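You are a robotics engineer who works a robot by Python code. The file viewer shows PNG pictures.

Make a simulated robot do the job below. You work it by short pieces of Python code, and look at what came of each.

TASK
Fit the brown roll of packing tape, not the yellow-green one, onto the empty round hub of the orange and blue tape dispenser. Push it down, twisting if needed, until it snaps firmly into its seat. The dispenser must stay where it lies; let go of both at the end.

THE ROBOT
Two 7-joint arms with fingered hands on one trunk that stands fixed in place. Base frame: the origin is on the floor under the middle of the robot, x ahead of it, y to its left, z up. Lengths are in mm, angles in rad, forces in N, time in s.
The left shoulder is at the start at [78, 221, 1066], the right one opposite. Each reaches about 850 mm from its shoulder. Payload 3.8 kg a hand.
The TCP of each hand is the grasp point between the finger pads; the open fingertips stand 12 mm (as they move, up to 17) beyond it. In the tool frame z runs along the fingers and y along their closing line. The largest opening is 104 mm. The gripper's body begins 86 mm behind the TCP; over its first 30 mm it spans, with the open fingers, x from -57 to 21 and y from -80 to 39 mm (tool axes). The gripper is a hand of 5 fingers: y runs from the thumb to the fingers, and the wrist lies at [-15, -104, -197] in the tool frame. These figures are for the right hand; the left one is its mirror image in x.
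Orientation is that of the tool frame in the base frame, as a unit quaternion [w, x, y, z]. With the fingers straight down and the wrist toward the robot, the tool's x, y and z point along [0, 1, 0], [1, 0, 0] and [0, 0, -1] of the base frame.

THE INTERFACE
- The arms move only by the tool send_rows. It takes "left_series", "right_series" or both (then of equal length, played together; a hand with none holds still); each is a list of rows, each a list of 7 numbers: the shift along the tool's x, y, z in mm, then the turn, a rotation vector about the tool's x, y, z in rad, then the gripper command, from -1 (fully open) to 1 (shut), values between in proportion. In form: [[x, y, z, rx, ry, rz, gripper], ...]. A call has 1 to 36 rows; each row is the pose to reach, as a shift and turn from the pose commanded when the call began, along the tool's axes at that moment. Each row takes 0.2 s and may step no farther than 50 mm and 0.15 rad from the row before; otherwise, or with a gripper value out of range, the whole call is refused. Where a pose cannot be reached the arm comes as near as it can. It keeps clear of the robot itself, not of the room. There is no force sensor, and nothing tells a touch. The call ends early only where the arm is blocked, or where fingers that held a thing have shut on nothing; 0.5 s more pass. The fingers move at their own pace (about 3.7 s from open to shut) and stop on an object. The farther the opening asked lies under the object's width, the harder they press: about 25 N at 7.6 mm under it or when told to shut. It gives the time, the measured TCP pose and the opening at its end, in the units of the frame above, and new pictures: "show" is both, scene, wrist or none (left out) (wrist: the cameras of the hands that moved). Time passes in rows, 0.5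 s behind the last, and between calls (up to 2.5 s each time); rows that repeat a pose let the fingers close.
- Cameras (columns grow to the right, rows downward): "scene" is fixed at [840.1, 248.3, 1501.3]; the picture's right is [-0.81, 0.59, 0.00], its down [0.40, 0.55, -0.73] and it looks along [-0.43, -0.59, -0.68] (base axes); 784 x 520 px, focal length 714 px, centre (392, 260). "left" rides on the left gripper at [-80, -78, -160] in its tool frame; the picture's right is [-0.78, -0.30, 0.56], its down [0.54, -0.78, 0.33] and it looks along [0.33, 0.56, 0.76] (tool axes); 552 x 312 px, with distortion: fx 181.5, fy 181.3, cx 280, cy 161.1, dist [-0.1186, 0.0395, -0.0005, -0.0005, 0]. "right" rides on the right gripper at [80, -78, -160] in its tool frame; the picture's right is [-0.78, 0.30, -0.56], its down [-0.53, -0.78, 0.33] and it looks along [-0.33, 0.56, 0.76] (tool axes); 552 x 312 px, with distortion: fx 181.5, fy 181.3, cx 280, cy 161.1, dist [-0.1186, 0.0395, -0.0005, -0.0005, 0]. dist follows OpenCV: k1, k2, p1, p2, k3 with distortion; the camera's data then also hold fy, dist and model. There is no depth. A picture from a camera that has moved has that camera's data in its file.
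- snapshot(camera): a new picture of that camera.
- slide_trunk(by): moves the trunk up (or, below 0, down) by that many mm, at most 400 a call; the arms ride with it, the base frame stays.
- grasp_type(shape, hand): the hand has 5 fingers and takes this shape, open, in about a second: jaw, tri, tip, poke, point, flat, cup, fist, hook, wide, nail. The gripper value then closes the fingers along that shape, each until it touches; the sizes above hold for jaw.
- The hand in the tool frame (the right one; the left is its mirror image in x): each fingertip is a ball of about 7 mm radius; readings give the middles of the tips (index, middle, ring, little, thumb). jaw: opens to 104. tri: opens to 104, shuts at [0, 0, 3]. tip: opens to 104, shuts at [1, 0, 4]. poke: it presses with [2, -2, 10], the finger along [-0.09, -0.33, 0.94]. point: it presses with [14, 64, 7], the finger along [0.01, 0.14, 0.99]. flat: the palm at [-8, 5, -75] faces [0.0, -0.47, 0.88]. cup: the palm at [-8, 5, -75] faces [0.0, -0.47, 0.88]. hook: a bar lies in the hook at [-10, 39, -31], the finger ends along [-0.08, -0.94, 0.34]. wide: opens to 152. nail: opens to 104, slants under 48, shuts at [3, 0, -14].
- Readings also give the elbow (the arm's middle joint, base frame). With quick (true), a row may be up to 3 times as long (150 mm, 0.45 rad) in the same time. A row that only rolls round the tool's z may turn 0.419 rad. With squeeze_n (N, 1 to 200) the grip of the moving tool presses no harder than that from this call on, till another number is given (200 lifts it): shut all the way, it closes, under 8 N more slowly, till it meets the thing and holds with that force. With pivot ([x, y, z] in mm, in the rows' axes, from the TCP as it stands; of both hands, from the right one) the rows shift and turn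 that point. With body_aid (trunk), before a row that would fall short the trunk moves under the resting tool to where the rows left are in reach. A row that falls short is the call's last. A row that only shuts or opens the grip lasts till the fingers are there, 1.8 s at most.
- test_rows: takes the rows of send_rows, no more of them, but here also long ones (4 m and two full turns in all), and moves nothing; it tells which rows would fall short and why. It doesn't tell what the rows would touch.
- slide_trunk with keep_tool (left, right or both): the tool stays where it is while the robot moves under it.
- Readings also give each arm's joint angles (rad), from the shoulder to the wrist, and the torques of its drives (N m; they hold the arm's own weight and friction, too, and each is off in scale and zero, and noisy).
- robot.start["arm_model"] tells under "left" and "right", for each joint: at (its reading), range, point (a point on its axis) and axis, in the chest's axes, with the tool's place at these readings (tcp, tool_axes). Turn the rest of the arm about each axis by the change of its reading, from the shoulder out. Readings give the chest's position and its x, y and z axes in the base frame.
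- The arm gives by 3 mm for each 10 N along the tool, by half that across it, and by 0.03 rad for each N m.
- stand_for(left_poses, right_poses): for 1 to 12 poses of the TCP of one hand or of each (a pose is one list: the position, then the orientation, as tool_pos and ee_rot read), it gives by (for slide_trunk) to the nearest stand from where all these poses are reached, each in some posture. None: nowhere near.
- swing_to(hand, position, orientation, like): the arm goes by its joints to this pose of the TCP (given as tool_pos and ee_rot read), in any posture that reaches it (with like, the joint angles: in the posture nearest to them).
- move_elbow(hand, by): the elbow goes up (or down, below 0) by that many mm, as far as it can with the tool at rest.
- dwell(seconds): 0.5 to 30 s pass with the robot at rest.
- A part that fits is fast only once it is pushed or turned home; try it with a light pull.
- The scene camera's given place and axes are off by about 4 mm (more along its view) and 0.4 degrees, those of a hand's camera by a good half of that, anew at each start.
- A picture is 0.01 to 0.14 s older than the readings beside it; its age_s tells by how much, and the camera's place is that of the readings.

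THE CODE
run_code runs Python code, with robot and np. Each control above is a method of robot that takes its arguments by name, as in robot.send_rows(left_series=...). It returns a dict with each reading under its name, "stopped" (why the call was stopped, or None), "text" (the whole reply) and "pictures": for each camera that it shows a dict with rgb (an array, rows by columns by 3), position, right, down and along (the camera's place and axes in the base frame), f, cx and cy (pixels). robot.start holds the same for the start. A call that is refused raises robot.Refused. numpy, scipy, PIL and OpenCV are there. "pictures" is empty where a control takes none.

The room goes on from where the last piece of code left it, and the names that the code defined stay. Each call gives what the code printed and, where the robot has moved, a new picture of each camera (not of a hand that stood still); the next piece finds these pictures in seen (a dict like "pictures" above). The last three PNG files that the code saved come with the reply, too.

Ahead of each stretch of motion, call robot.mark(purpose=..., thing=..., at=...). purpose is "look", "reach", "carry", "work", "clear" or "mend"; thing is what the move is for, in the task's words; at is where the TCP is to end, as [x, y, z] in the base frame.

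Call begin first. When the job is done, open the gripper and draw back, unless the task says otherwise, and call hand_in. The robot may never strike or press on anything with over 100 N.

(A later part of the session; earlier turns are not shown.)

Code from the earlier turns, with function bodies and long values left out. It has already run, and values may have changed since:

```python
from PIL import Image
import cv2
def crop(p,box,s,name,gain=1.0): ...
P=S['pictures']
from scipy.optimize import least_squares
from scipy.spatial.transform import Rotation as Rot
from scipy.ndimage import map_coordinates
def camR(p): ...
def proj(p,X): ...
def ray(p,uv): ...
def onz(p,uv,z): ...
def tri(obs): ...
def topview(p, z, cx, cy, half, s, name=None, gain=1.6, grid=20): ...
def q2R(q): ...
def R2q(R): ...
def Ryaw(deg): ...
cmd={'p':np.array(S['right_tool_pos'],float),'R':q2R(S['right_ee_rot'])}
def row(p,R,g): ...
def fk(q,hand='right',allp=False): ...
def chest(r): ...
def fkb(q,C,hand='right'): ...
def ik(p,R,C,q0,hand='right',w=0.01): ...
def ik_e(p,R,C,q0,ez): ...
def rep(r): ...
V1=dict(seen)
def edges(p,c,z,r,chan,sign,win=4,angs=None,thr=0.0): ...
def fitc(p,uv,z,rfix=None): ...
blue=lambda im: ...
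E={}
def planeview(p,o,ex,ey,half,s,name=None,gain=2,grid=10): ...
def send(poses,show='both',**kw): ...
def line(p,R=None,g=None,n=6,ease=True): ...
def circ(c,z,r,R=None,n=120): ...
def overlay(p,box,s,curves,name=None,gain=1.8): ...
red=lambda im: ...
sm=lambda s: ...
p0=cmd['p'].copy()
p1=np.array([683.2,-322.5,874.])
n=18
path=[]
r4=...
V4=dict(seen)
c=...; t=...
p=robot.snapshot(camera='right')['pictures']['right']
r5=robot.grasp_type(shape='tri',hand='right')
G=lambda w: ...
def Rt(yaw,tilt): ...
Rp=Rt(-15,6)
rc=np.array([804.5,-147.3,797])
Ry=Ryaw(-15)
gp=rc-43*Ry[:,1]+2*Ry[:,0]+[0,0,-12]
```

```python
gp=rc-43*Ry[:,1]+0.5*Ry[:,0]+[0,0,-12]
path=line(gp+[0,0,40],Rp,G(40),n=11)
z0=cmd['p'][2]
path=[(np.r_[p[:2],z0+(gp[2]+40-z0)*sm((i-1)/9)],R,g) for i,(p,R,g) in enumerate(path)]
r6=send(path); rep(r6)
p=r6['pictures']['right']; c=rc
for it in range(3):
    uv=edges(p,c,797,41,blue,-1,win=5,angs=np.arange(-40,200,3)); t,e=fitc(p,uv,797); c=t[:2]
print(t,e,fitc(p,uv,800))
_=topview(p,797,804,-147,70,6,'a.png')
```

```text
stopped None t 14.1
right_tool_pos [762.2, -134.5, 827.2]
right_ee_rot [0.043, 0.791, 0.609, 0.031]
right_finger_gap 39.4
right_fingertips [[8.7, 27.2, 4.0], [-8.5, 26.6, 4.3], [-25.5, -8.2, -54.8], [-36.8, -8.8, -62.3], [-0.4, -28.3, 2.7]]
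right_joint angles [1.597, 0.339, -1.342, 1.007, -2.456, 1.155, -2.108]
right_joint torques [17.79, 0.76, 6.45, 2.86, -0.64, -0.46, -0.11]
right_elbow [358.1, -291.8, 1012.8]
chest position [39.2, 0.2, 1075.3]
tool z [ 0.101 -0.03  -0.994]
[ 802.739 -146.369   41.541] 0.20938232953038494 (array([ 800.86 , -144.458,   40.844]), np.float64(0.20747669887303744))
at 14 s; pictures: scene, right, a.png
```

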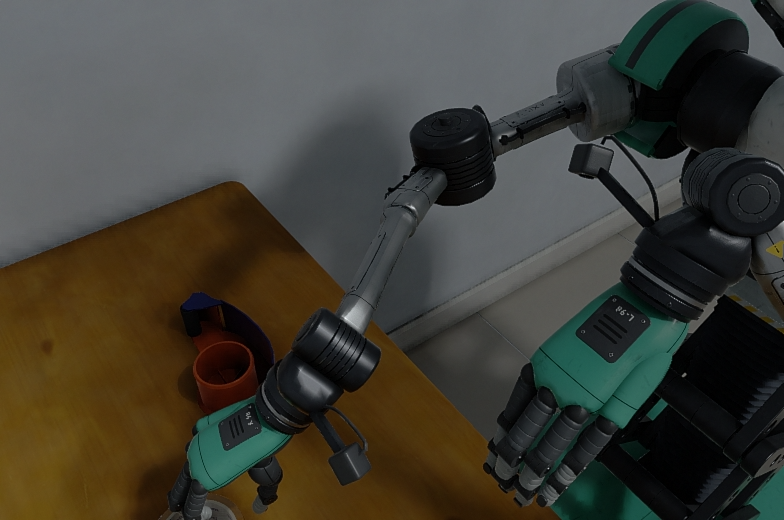

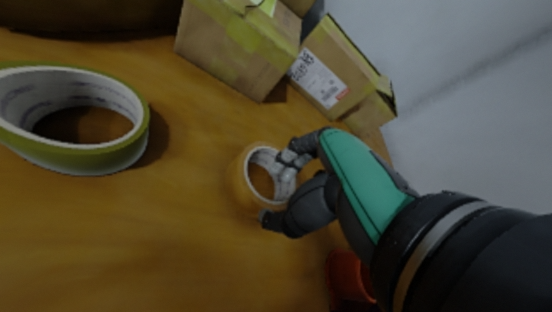

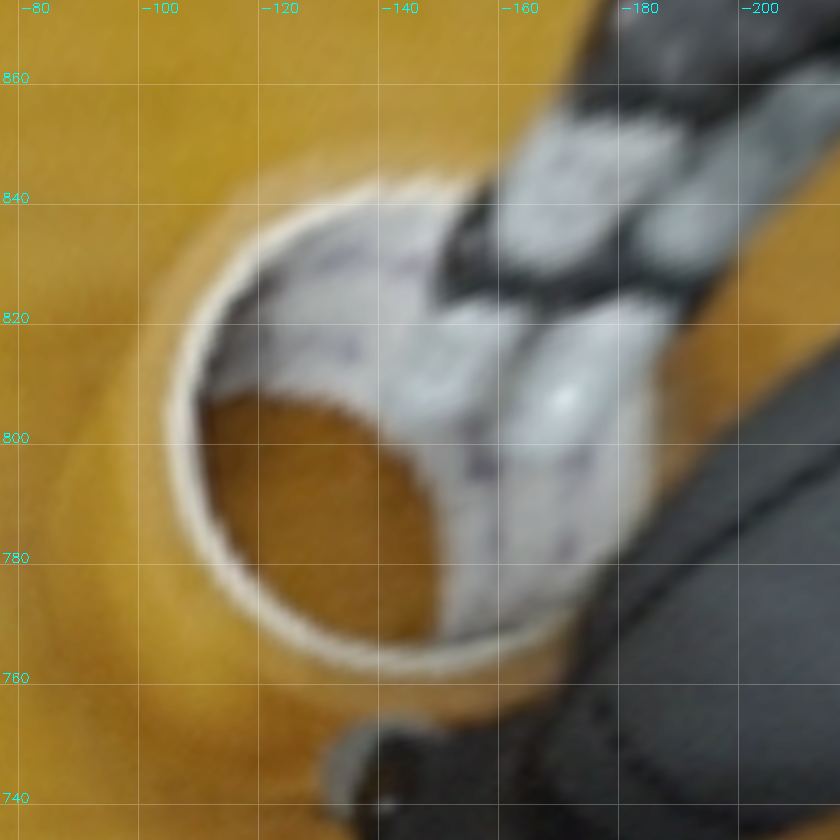

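```python
rc=np.array([802.3,-146,798]); gp=rc-42.5*Ry[:,1]+0.3*Ry[:,0]+[0,0,-14.5]
robot.mark(purpose='mend',thing='brown roll of packing tape',at=gp.tolist())
r7=send(line(gp,Rp,G(24),n=5)+[(gp,Rp,1.0)]); rep(r7)
def fitrim(p,c,z,angs,r=41):
    for it in range(3):
        uv=edges(p,c,z,r,blue,-1,win=5-it*.5,angs=angs); t,e=fitc(p,uv,z); c=t[:2]
    return t,e,uv
print(fitrim(r7['pictures']['right'],rc,798,np.arange(0,170,3))[:2])
if 6<r7['right_finger_gap']<16:
    r8=send(line(gp+[0,0,12],n=3)); rep(r8)
    a=overlay(r7['pictures']['right'],(220,110,340,250),5,[]);b=overlay(r8['pictures']['right'],(220,110,340,250),5,[])
    Image.fromarray(np.hstack([a,b])).save('a.png')
```

```text
stopped None t 17.7
right_tool_pos [760.7, -133.1, 785.0]
right_ee_rot [0.043, 0.791, 0.609, 0.031]
right_finger_gap 8.5
right_fingertips [[7.6, 9.3, 2.8], [-7.8, 5.9, 3.1], [-24.9, -5.6, -63.4], [-36.6, -6.2, -68.7], [-0.1, -13.9, 2.1]]
right_joint angles [1.545, 0.323, -1.372, 0.974, -2.491, 1.091, -2.068]
right_joint torques [18.85, -0.25, 6.58, 2.4, -0.6, -0.48, -0.16]
right_elbow [353.5, -285.0, 995.3]
chest position [39.4, 0.3, 1075.3]
tool z [ 0.101 -0.03  -0.994]
(array([ 799.955, -144.411,   40.425]), np.float64(0.16540897491841378))
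stopped None t 18.8
right_tool_pos [761.5, -133.2, 796.1]
right_ee_rot [0.042, 0.792, 0.609, 0.03]
right_finger_gap 7.7
right_fingertips [[7.6, 9.3, 2.8], [-8.1, 7.0, 4.7], [-24.9, -4.4, -64.6], [-36.6, -5.3, -71.4], [0.5, -12.3, 2.4]]
right_joint angles [1.562, 0.326, -1.365, 0.983, -2.477, 1.11, -2.08]
right_joint torques [18.88, -0.11, 6.74, 2.69, -0.71, -0.57, -0.11]
right_elbow [359.9, -289.4, 1000.1]
chest position [39.4, 0.3, 1075.2]
tool z [ 0.099 -0.03  -0.995]
at 19 s; pictures: scene, right, a.png
```

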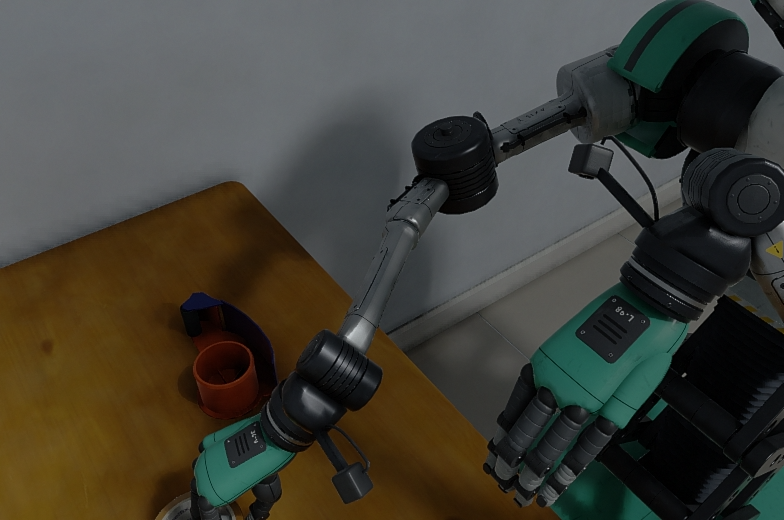

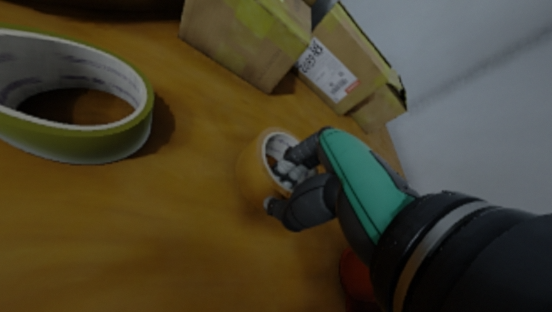

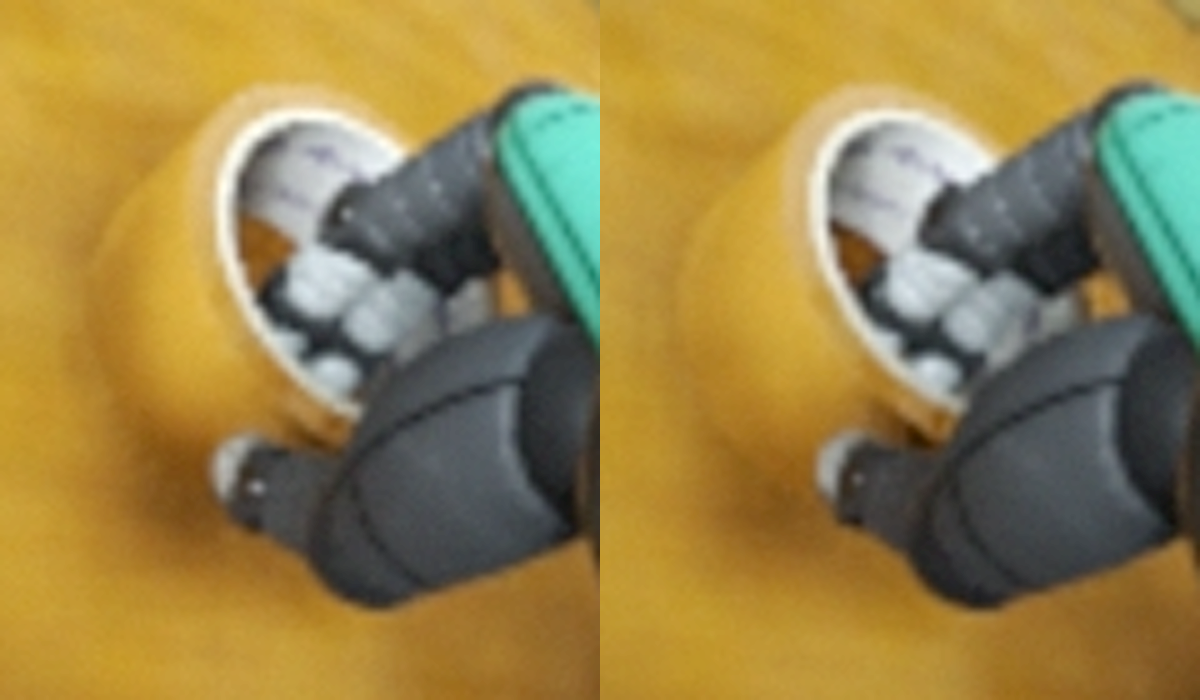

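```python
for p in (r8['pictures']['right'],seen['right'],robot.snapshot(camera='right')['pictures']['right']):
    print(fitrim(p,(800,-144),809,np.arange(-20,170,3))[:2])
a=overlay(r8['pictures']['right'],(220,110,340,250),5,[],gain=1.3);b=overlay(p,(220,110,340,250),5,[],gain=1.3)
Image.fromarray(np.hstack([a,b])).save('a.png')
```

```text
(array([ 801.532, -142.257,   38.227]), np.float64(0.15632971146206742))
(array([ 801.479, -142.195,   38.242]), np.float64(0.1346681634295912))
(array([ 801.526, -142.341,   38.269]), np.float64(0.15754605149045986))
at 19 s; pictures: a.png
```

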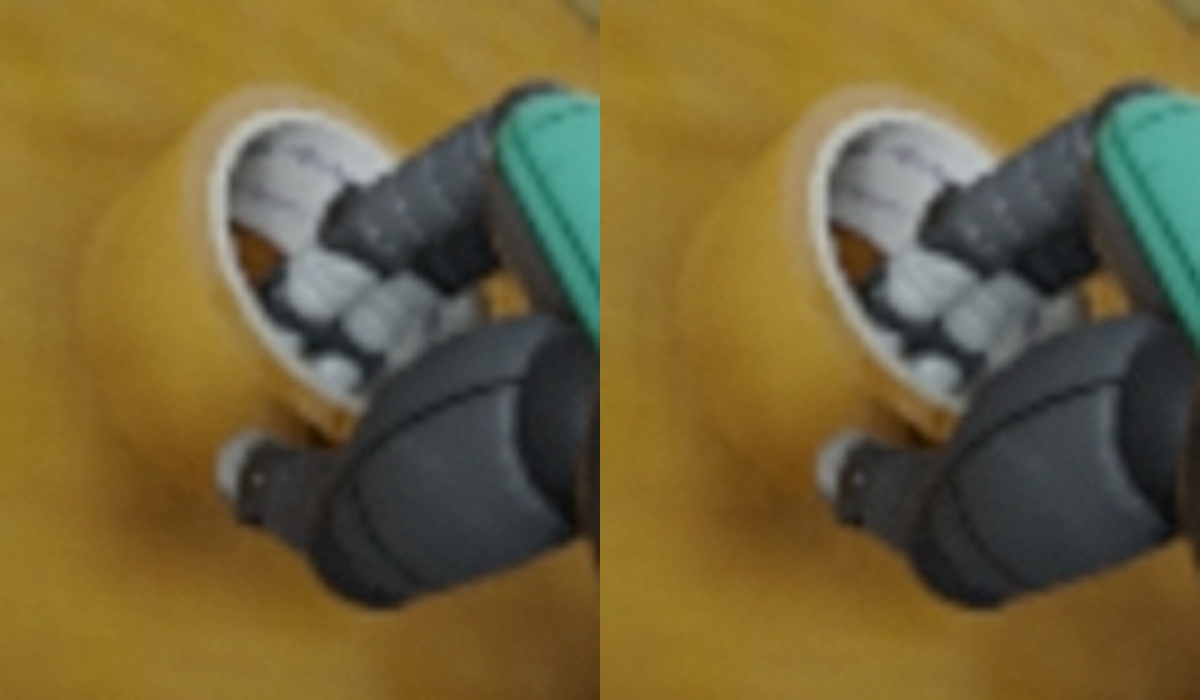

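```python
p0=cmd['p'].copy(); p1=np.array([642.5,-316.5,870.]); n=18
path=[]
for i in range(1,n+1):
    sl=sm((i-2)/(n-2)); z=p0[2]+(876-p0[2])*sm(i/9)+(p1[2]-876)*sm((i-12)/6)
    path.append((np.r_[p0[:2]+(p1[:2]-p0[:2])*sl,z],Rp,1.0))
t=robot.test_rows(right_series=[row(*x) for x in path]); print(t['text'])
if 'every row' in t['text']:
    robot.mark(purpose='carry',thing='brown roll of packing tape',at=p1.tolist())
    r9=send(path); rep(r9)
    V9=dict(r9['pictures']); V9['left']=robot.snapshot(camera='left')['pictures']['left']
    crop(V9['scene'],(150,260,320,430),6,'a.png',2)
    crop(V9['right'],(190,110,340,260),6,'b.png',1.5)
    crop(V9['left'],(412,0,552,110),7,'c.png',1.8)
```

```text
every row is in reach
right fingertips at the last pose, as now bent (base frame): [[653.0, -311.0, 870.0], [647.0, -326.0, 868.0], [625.0, -337.0, 936.0], [620.0, -349.0, 942.0], [630.0, -313.0, 868.0]]
stopped None t 22.8
right_tool_pos [642.4, -318.4, 871.9]
right_ee_rot [0.043, 0.791, 0.609, 0.031]
right_finger_gap 7.2
right_fingertips [[8.1, 8.2, 2.5], [-9.2, 5.9, 4.3], [-24.9, -4.4, -64.6], [-36.6, -5.3, -71.4], [-0.3, -14.2, 1.7]]
right_joint angles [1.518, 1.084, -1.229, 1.738, -2.295, 1.21, -2.175]
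right_joint torques [13.69, 2.99, 9.28, 2.18, -0.61, -0.54, -0.15]
right_elbow [234.4, -465.4, 1029.2]
chest position [39.5, 0.2, 1074.8]
tool z [ 0.101 -0.03  -0.994]
at 23 s; pictures: scene, right, a.png, b.png, c.png
```

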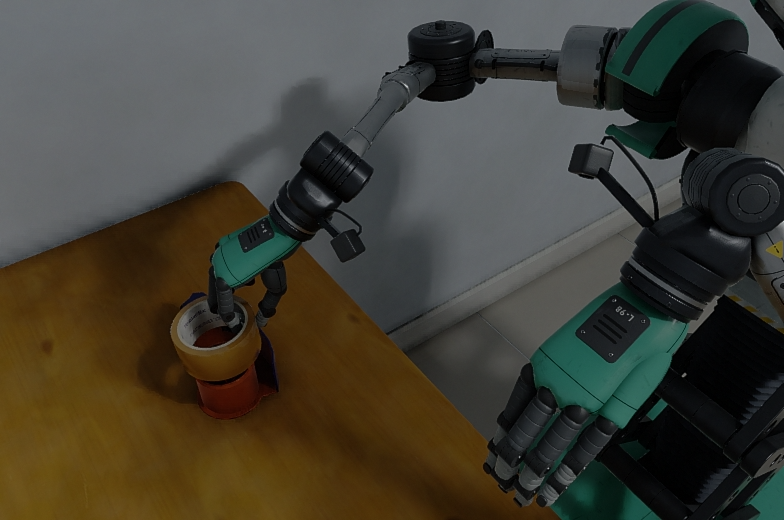

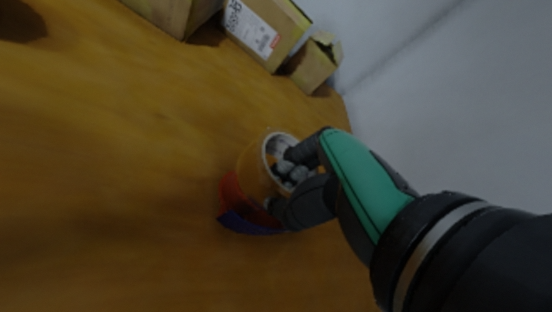

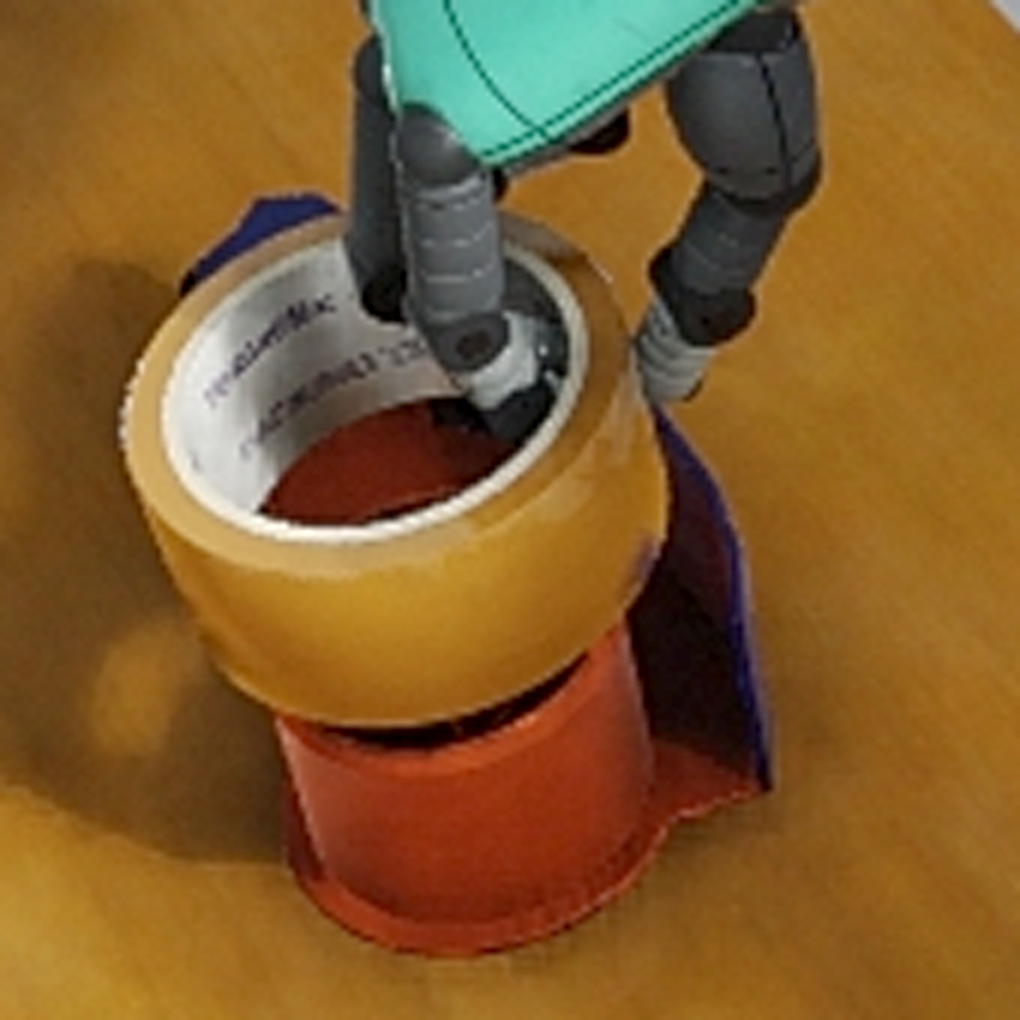

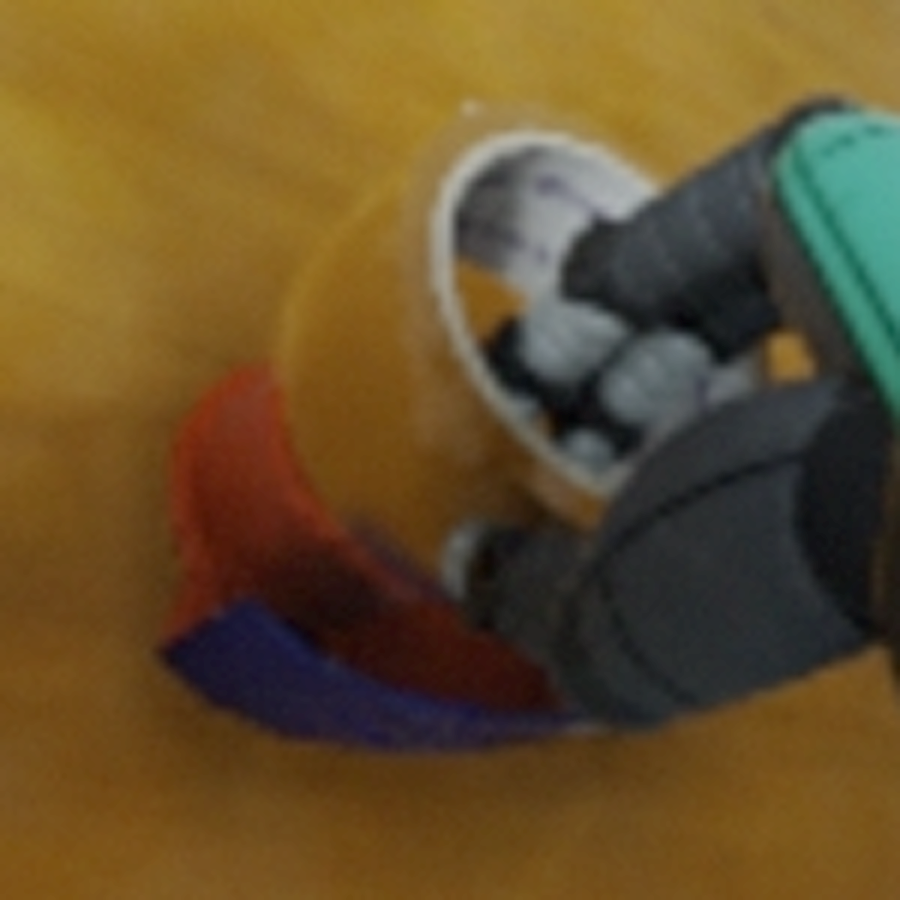

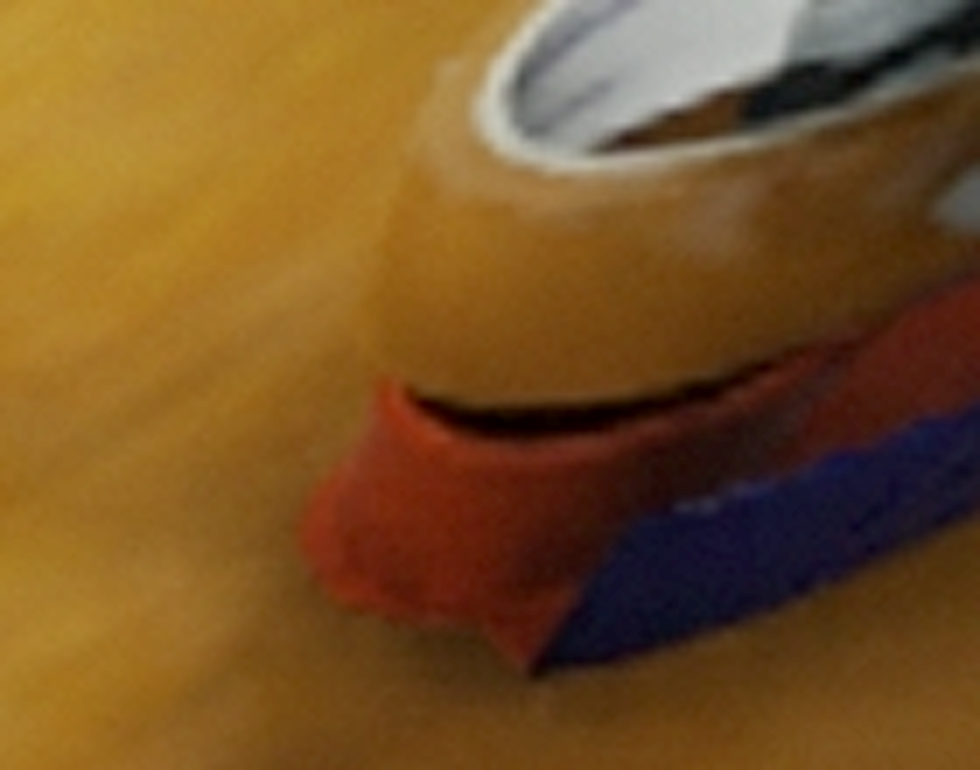

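```python
from scipy.ndimage import gaussian_filter1d
HUB=np.array([682,-327,809.])
OFF={'scene':np.r_[HUB[:2]-fitc(*E['hubscene'],809)[0][:2],0],'left':np.r_[HUB[:2]-fitc(*E['hubleft'],809)[0][:2],0],'right':np.zeros(3)}
print(OFF)
def cal(nm,p):
    q=dict(p); q['position']=p['position']+OFF[nm]; return q
def shots(names=('scene','right','left'),n=3):
    out={}
    for nm in names:
        ps=[robot.snapshot(camera=nm)['pictures'][nm] for i in range(n)]
        q=cal(nm,ps[-1]); q['rgb']=np.mean([x['rgb'] for x in ps],0).round().astype(np.uint8); out[nm]=q
    return out
def poseR(t): return Rot.from_rotvec([t[3],t[4],0]).as_matrix()
def cedges(p,t,r,h,angs,win):
    R=poseR(t); im=p['rgb'].astype(float); out=[]; rs=np.arange(r-win,r+win+.01,0.1)
    for a in np.radians(angs):
        X=np.c_[rs*np.cos(a),rs*np.sin(a),np.full(len(rs),h)]@R.T+t[:3]; uv=proj(p,X)
        if uv.min()<1 or uv[:,0].max()>im.shape[1]-2 or uv[:,1].max()>im.shape[0]-2: continue
        g=np.linalg.norm([gaussian_filter1d(map_coordinates(im[...,k],[uv[:,1],uv[:,0]],order=1),6,order=1,mode='nearest') for k in range(3)],axis=0)
        k=g.argmax()
        if 6<k<len(rs)-7: out.append(uv[k])
    return np.array(out).reshape(-1,2)
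def cres(p,t,r,h,uv):
    R=poseR(t); o=R.T@(p['position']-t[:3]); d=uv@R
    X=o+d*((h-o[2])/d[:,2])[:,None]; return np.linalg.norm(X[:,:2],axis=1)-r
def fitpose(t,feats,wins=(5,3.5,2.5)):
    t=np.array(t,float)
    for w in wins:
        ds=[ray(p,cedges(p,t,r,h,a,w)) for p,r,h,a in feats]
        s=least_squares(lambda t:np.concatenate([cres(f[0],t,f[1],f[2],d) for f,d in zip(feats,ds)]),t,loss='soft_l1',f_scale=0.3,x_scale=[1,1,1,.02,.02]); t=s.x
    return t,[(len(d),round(float(np.median(cres(f[0],t,f[1],f[2],d))),2),round(float(np.median(abs(cres(f[0],t,f[1],f[2],d)))),2)) for f,d in zip(feats,ds)]
A=lambda a,b,s=3:np.arange(a,b,s)
ps=cal('scene',P['scene'])
print(fitpose([632.3,-108,797,0,0],[(ps,41,0,A(0,360)),(ps,48.2,0,A(-50,30)),(ps,48.2,0,A(120,190)),(ps,38,0,A(0,120)),(ps,38,-48,A(195,285))]))
W=shots()
def rollcurves(t):
    R=poseR(t); b=t[:3]+R@[0,0,-48]
    return [(circ(t,t[2],41,R),(255,0,0)),(circ(t,t[2],48.2,R),(0,255,0)),(circ(b,b[2],48.2,R),(0,255,255)),(circ(b,b[2],38,R),(255,255,0))]
hubcurves=[(circ(HUB,809,33),(255,255,255)),(circ(HUB,752,42),(255,255,255))]
t0=np.array([686,-328,883,0,0.08])
fs=[(W['scene'],41,0,A(-85,205)),(W['scene'],48.2,-48,A(20,150)),(W['scene'],38,-48,A(250,300))]
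fr=[(W['right'],41,0,A(-30,175)),(W['right'],48.2,-48,A(70,120))]
fl=[(W['left'],41,0,A(60,190)),(W['left'],48.2,-48,A(100,190))]
for f in (fs,fs+fr,fs+fl,fs+fr+fl):
    t,res=fitpose(t0,f); print(t,'bottom',t[:3]+poseR(t)@[0,0,-48],res); t0=t
overlay(W['scene'],(150,270,310,430),6,rollcurves(t)+hubcurves,'a.png');overlay(W['right'],(200,110,340,250),7,rollcurves(t)+hubcurves,'b.png');_=overlay(W['left'],(412,0,552,110),7,rollcurves(t)+hubcurves,'c.png')
```

```text
{'scene': array([3.035, 3.282, 0.   ]), 'left': array([-3.348,  4.939,  0.   ]), 'right': array([0., 0., 0.])}
(array([ 632.732, -107.436,  798.777,    0.006,   -0.005]), [(113, 0.01, 0.15), (27, 0.23, 0.24), (22, 0.36, 0.38), (40, -0.41, 0.41), (30, 0.02, 0.12)])
[ 692.883 -301.24   915.528    0.063    0.018] bottom [ 692.015 -298.236  867.63 ] [(81, 0.14, 0.7), (38, -0.21, 0.66), (15, -0.67, 0.67)]
[ 693.061 -299.833  917.06     0.065    0.01 ] bottom [ 692.559 -296.723  869.163] [(86, 0.01, 0.73), (38, -0.34, 0.8), (16, -0.41, 1.1), (59, 0.22, 0.92), (16, 0.05, 0.59)]
[ 693.35  -300.048  916.994    0.066    0.011] bottom [ 692.844 -296.906  869.1  ] [(85, 0.11, 0.71), (38, -0.17, 0.84), (16, -0.37, 1.0), (27, -0.09, 1.29), (28, -0.39, 0.98)]
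[ 693.255 -299.224  917.763    0.068    0.013] bottom [ 692.629 -295.97   869.877] [(88, 0.05, 0.78), (39, -0.37, 0.8), (15, -0.52, 1.05), (58, 0.06, 0.72), (15, 0.57, 0.83), (25, -0.17, 1.19), (27, -0.12, 0.79)]
at 23 s; pictures: a.png, b.png, c.png
```

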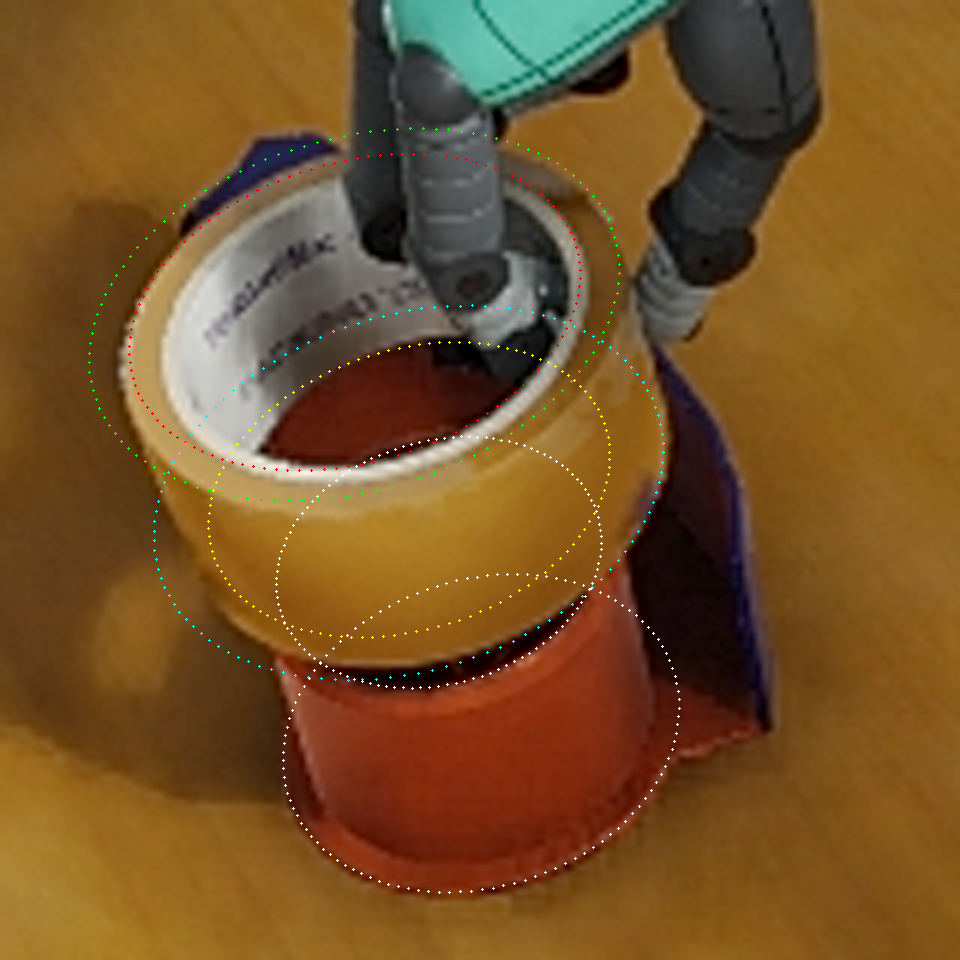

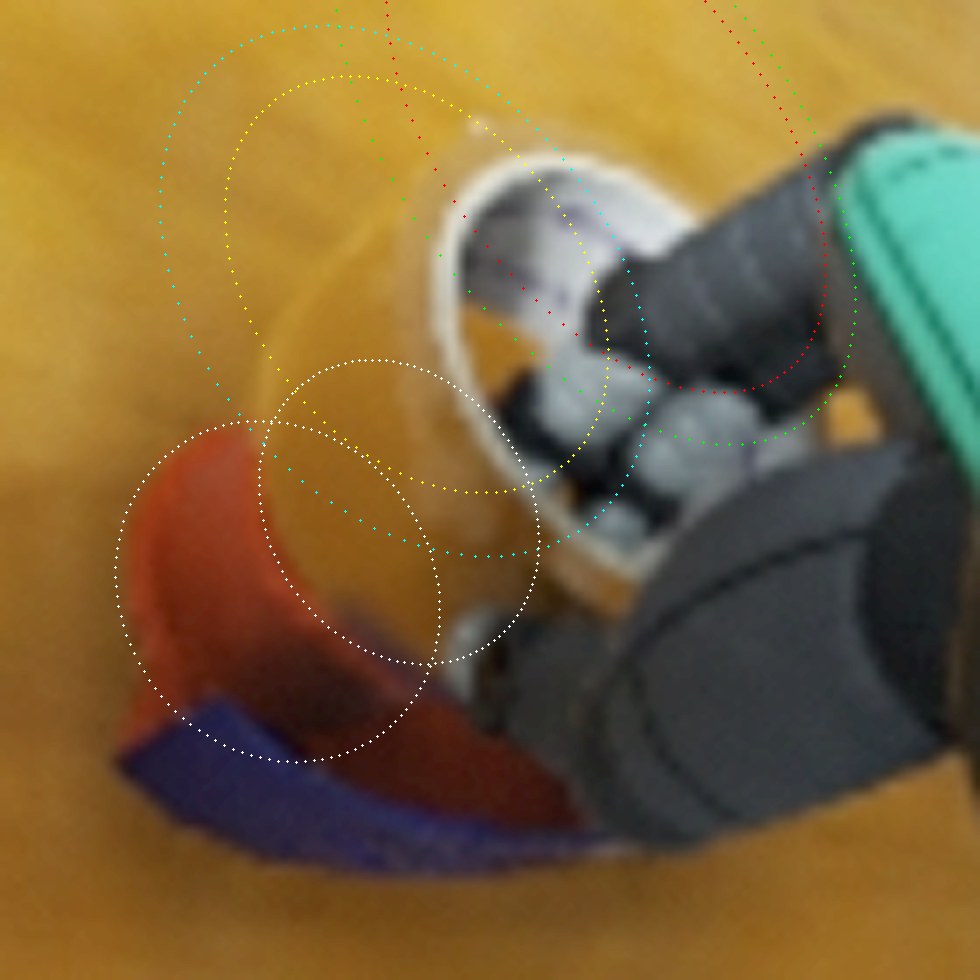

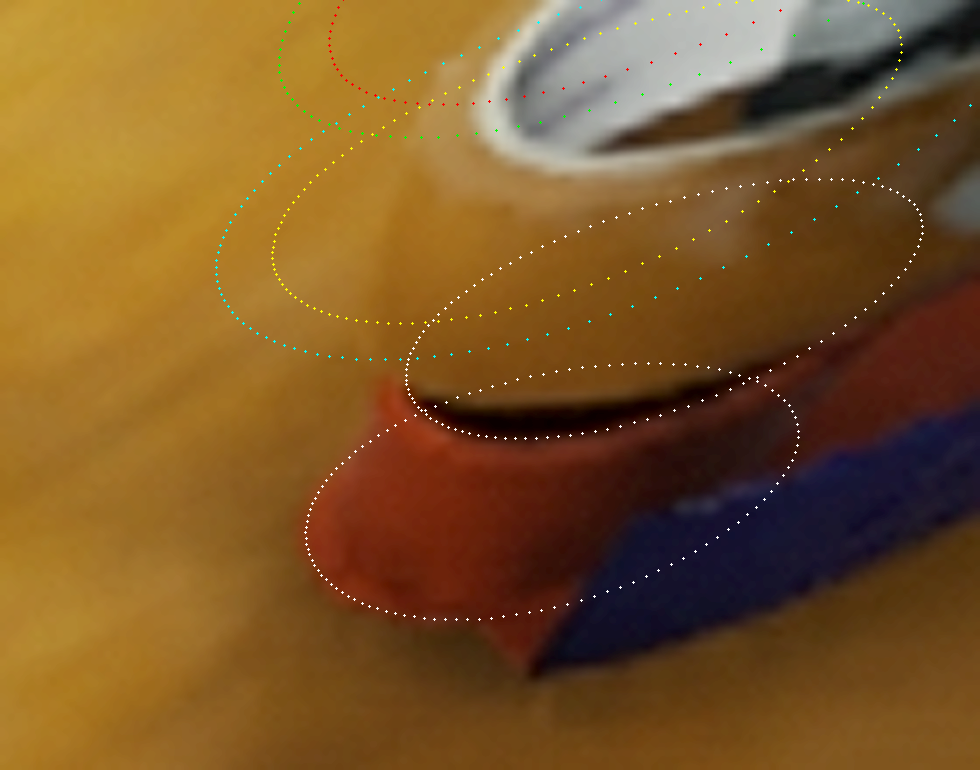

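```python
def px(pts,x0,y0,s): return (np.array(pts,float)+.5)/s-.5+[x0,y0]
man=[(W['scene'],41,0,px([(162,360),(200,258),(280,202),(335,183),(520,195),(584,285),(545,395),(450,460),(330,485),(215,455)],150,270,6)),
(W['scene'],48.2,-48,px([(275,652),(380,667),(480,647),(570,603),(625,553),(665,480)],150,270,6)),
(W['scene'],38,-48,px([(262,450),(310,392),(370,358),(420,341)],150,270,6)),
(W['right'],41,0,px([(695,215),(560,152),(470,187),(431,290),(460,410),(540,520),(630,579)],200,110,7)),
(W['left'],41,0,px([(535,5),(473,105),(520,162),(600,176),(750,152),(900,102)],412,0,7)),
(W['left'],48.2,-48,px([(420,394),(520,407),(620,398),(720,378)],412,0,7))]
s=least_squares(lambda t:np.concatenate([cres(p,t,r,h,ray(p,uv)) for p,r,h,uv in man]),[686,-328,883,0,0.08]); t0=s.x; print(t0,s.fun)
for f in (fs,fr,fs+fr,fs+fl,fs+fr+fl):
    t,res=fitpose(t0,f,wins=(2.5,2)); print(t,'bottom',t[:3]+poseR(t)@[0,0,-48],res)
print(W['right']['position'],V9['right']['position'])
overlay(W['scene'],(150,270,310,430),6,rollcurves(t)+hubcurves,'a.png');overlay(W['right'],(200,110,340,250),7,rollcurves(t)+hubcurves,'b.png');_=overlay(W['left'],(412,0,552,110),7,rollcurves(t)+hubcurves,'c.png')
```

```text
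[ 682.812 -327.619  881.987    0.025    0.036] [-0.456  0.915  0.057 -0.733 -0.896 -0.188  1.37   1.204  0.722  0.188 -0.143 -0.984 -1.368 -0.541  0.135  1.047 -1.851 -0.718 -0.396  0.483  1.934
 -0.723 -2.374 -1.742 -1.316 -1.124 -0.815  1.437  0.345 -0.152  0.891  1.182  0.814 -0.204 -0.19   0.075  0.963]
[ 682.075 -328.532  881.251    0.016    0.047] bottom [ 679.804 -327.753  833.311] [(97, 0.14, 0.18), (44, -0.07, 0.25), (17, -0.08, 0.17)]
[ 682.346 -329.262  883.243    0.009    0.05 ] bottom [ 679.927 -328.844  835.306] [(69, -0.05, 0.17), (16, 0.08, 0.26)]
[ 682.508 -328.114  882.312    0.024    0.057] bottom [ 679.763 -326.971  834.404] [(97, 0.06, 0.26), (43, 0.15, 0.19), (17, -0.04, 0.17), (69, -0.75, 0.84), (15, -1.07, 1.07)]
[ 682.174 -328.228  881.609    0.016    0.048] bottom [ 679.882 -327.452  833.67 ] [(97, 0.08, 0.19), (44, -0.07, 0.18), (17, -0.07, 0.16), (30, 0.13, 0.27), (22, -0.3, 0.61)]
[ 682.364 -328.123  881.998    0.018    0.049] bottom [ 679.996 -327.255  834.064] [(97, 0.04, 0.18), (44, -0.01, 0.26), (17, -0.19, 0.22), (69, -0.97, 1.05), (16, -1.06, 1.06), (30, 0.35, 0.47), (24, -0.14, 0.45)]
[ 571.4 -215.5 1022.1] [ 571.4 -215.5 1022.1]
at 23 s; pictures: a.png, b.png, c.png
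```

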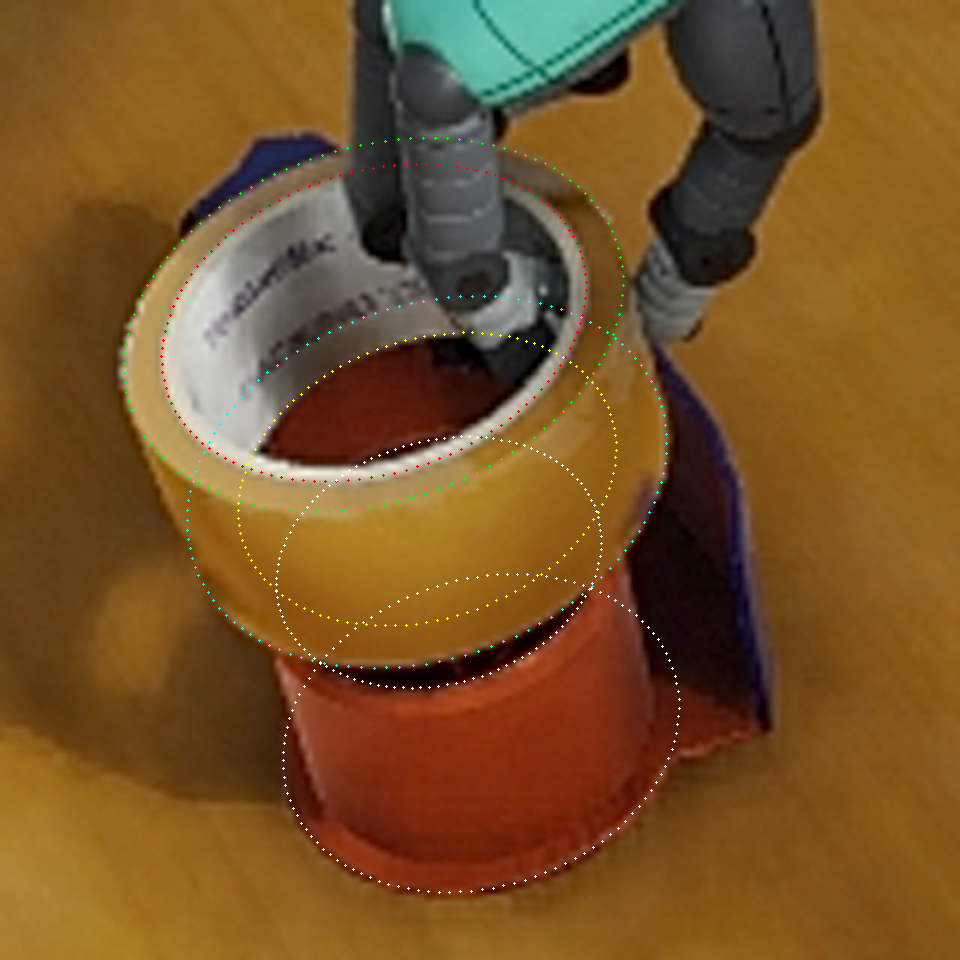

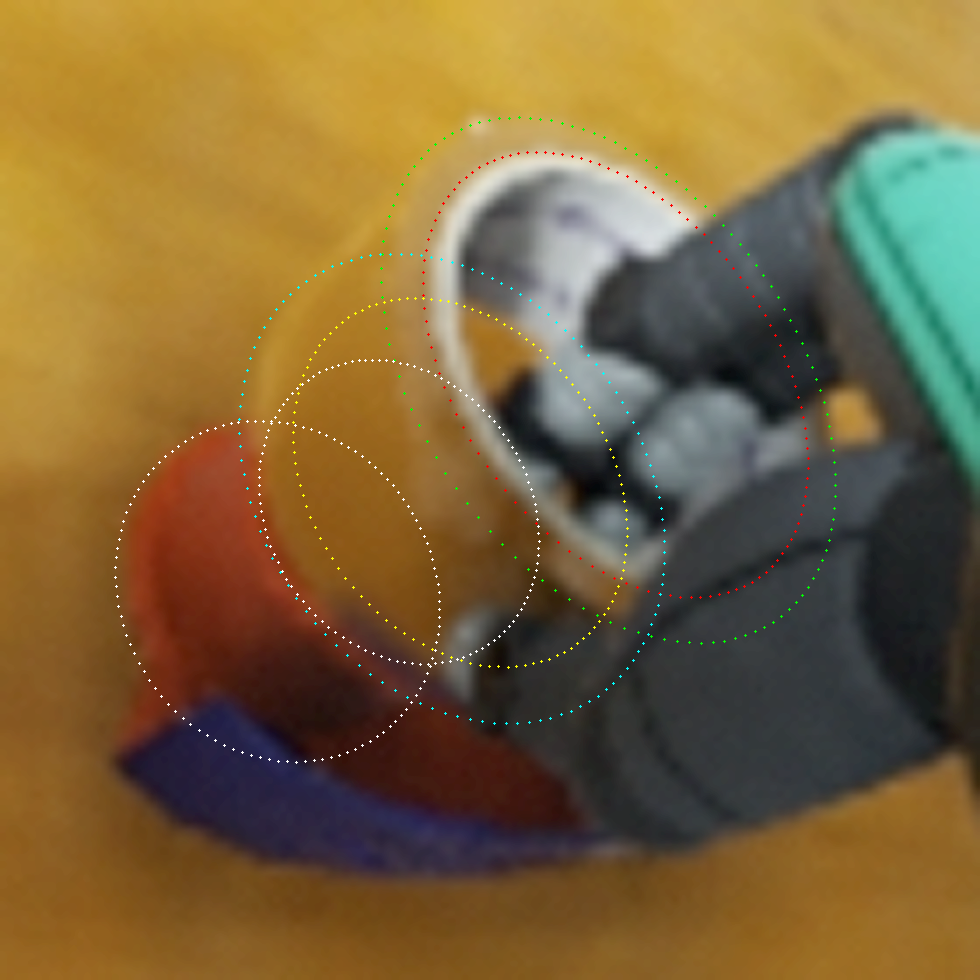

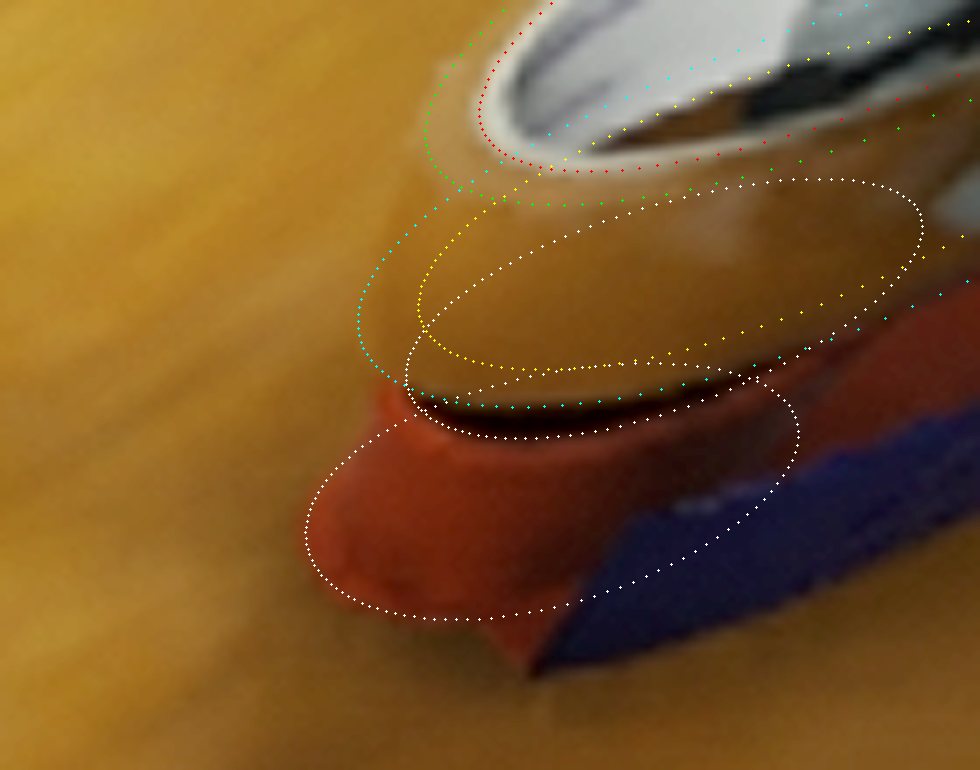

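```python
def correct(t,tcp,target):
    Rc=poseR(t).T; b=t[:3]+poseR(t)@[0,0,-48]
    new=np.array(target)+Rc@(np.array(tcp)-b)
    return cmd['p']+(new-tcp), Rc@cmd['R']
t=np.array([682.2,-328.2,881.6,0.014,0.049])
pn,Rn=correct(t,np.array(r9['right_tool_pos']),[682,-327,814]); print(pn)
robot.mark(purpose='carry',thing='brown roll of packing tape',at=pn.tolist())
r10=send(line(pn,Rn,n=5)); rep(r10)
def measure(t0,zb=None):
    W=shots()
    fs=[(W['scene'],41,0,A(-85,205)),(W['scene'],48.2,-48,A(20,150))]
    fr=[(W['right'],41,0,A(-30,175)),(W['right'],48.2,-48,A(70,120))]
    fl=[(W['left'],41,0,A(20,190)),(W['left'],48.2,-48,A(100,190))]
    for f in (fs,fr,fs+fl):
        t,res=fitpose(t0,f,wins=(2.5,2)); print(t,'bottom',t[:3]+poseR(t)@[0,0,-48],res)
    overlay(W['scene'],(150,280,310,430),6,rollcurves(t)+hubcurves,'a.png');overlay(W['right'],(200,110,340,250),7,rollcurves(t)+hubcurves,'b.png');overlay(W['left'],(412,0,552,110),7,rollcurves(t)+hubcurves,'c.png')
    return t,W
t,W=measure([682,-327,862,0,0])
```

```text
[ 642.826 -315.45   848.326]
stopped None t 24.2
right_tool_pos [641.4, -315.0, 851.9]
right_ee_rot [0.064, 0.791, 0.607, 0.047]
right_finger_gap 7.2
right_fingertips [[8.1, 8.2, 2.5], [-9.2, 5.9, 4.3], [-24.9, -4.4, -64.6], [-36.6, -5.3, -71.4], [-0.3, -14.2, 1.7]]
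right_joint angles [1.466, 1.098, -1.25, 1.772, -2.393, 1.145, -2.098]
right_joint torques [12.92, 3.42, 9.09, 1.86, -0.83, -0.48, -0.09]
right_elbow [232.0, -469.4, 1024.5]
chest position [39.6, 0.1, 1074.8]
tool z [ 0.152 -0.044 -0.987]
[ 682.347 -327.428  860.379   -0.001   -0.004] bottom [ 682.537 -327.485  812.379] [(96, 0.08, 0.2), (42, -0.12, 0.27)]
[ 684.152 -329.829  859.184    0.061   -0.052] bottom [ 686.628 -326.914  811.337] [(56, -0.14, 0.46), (17, 0.18, 0.41)]
[ 682.347 -327.592  860.265   -0.002    0.003] bottom [ 682.19  -327.664  812.266] [(97, 0.06, 0.17), (42, -0.08, 0.29), (43, -0.35, 0.55), (30, -0.07, 0.58)]
at 24 s; pictures: scene, right, a.png, b.png, c.png
```

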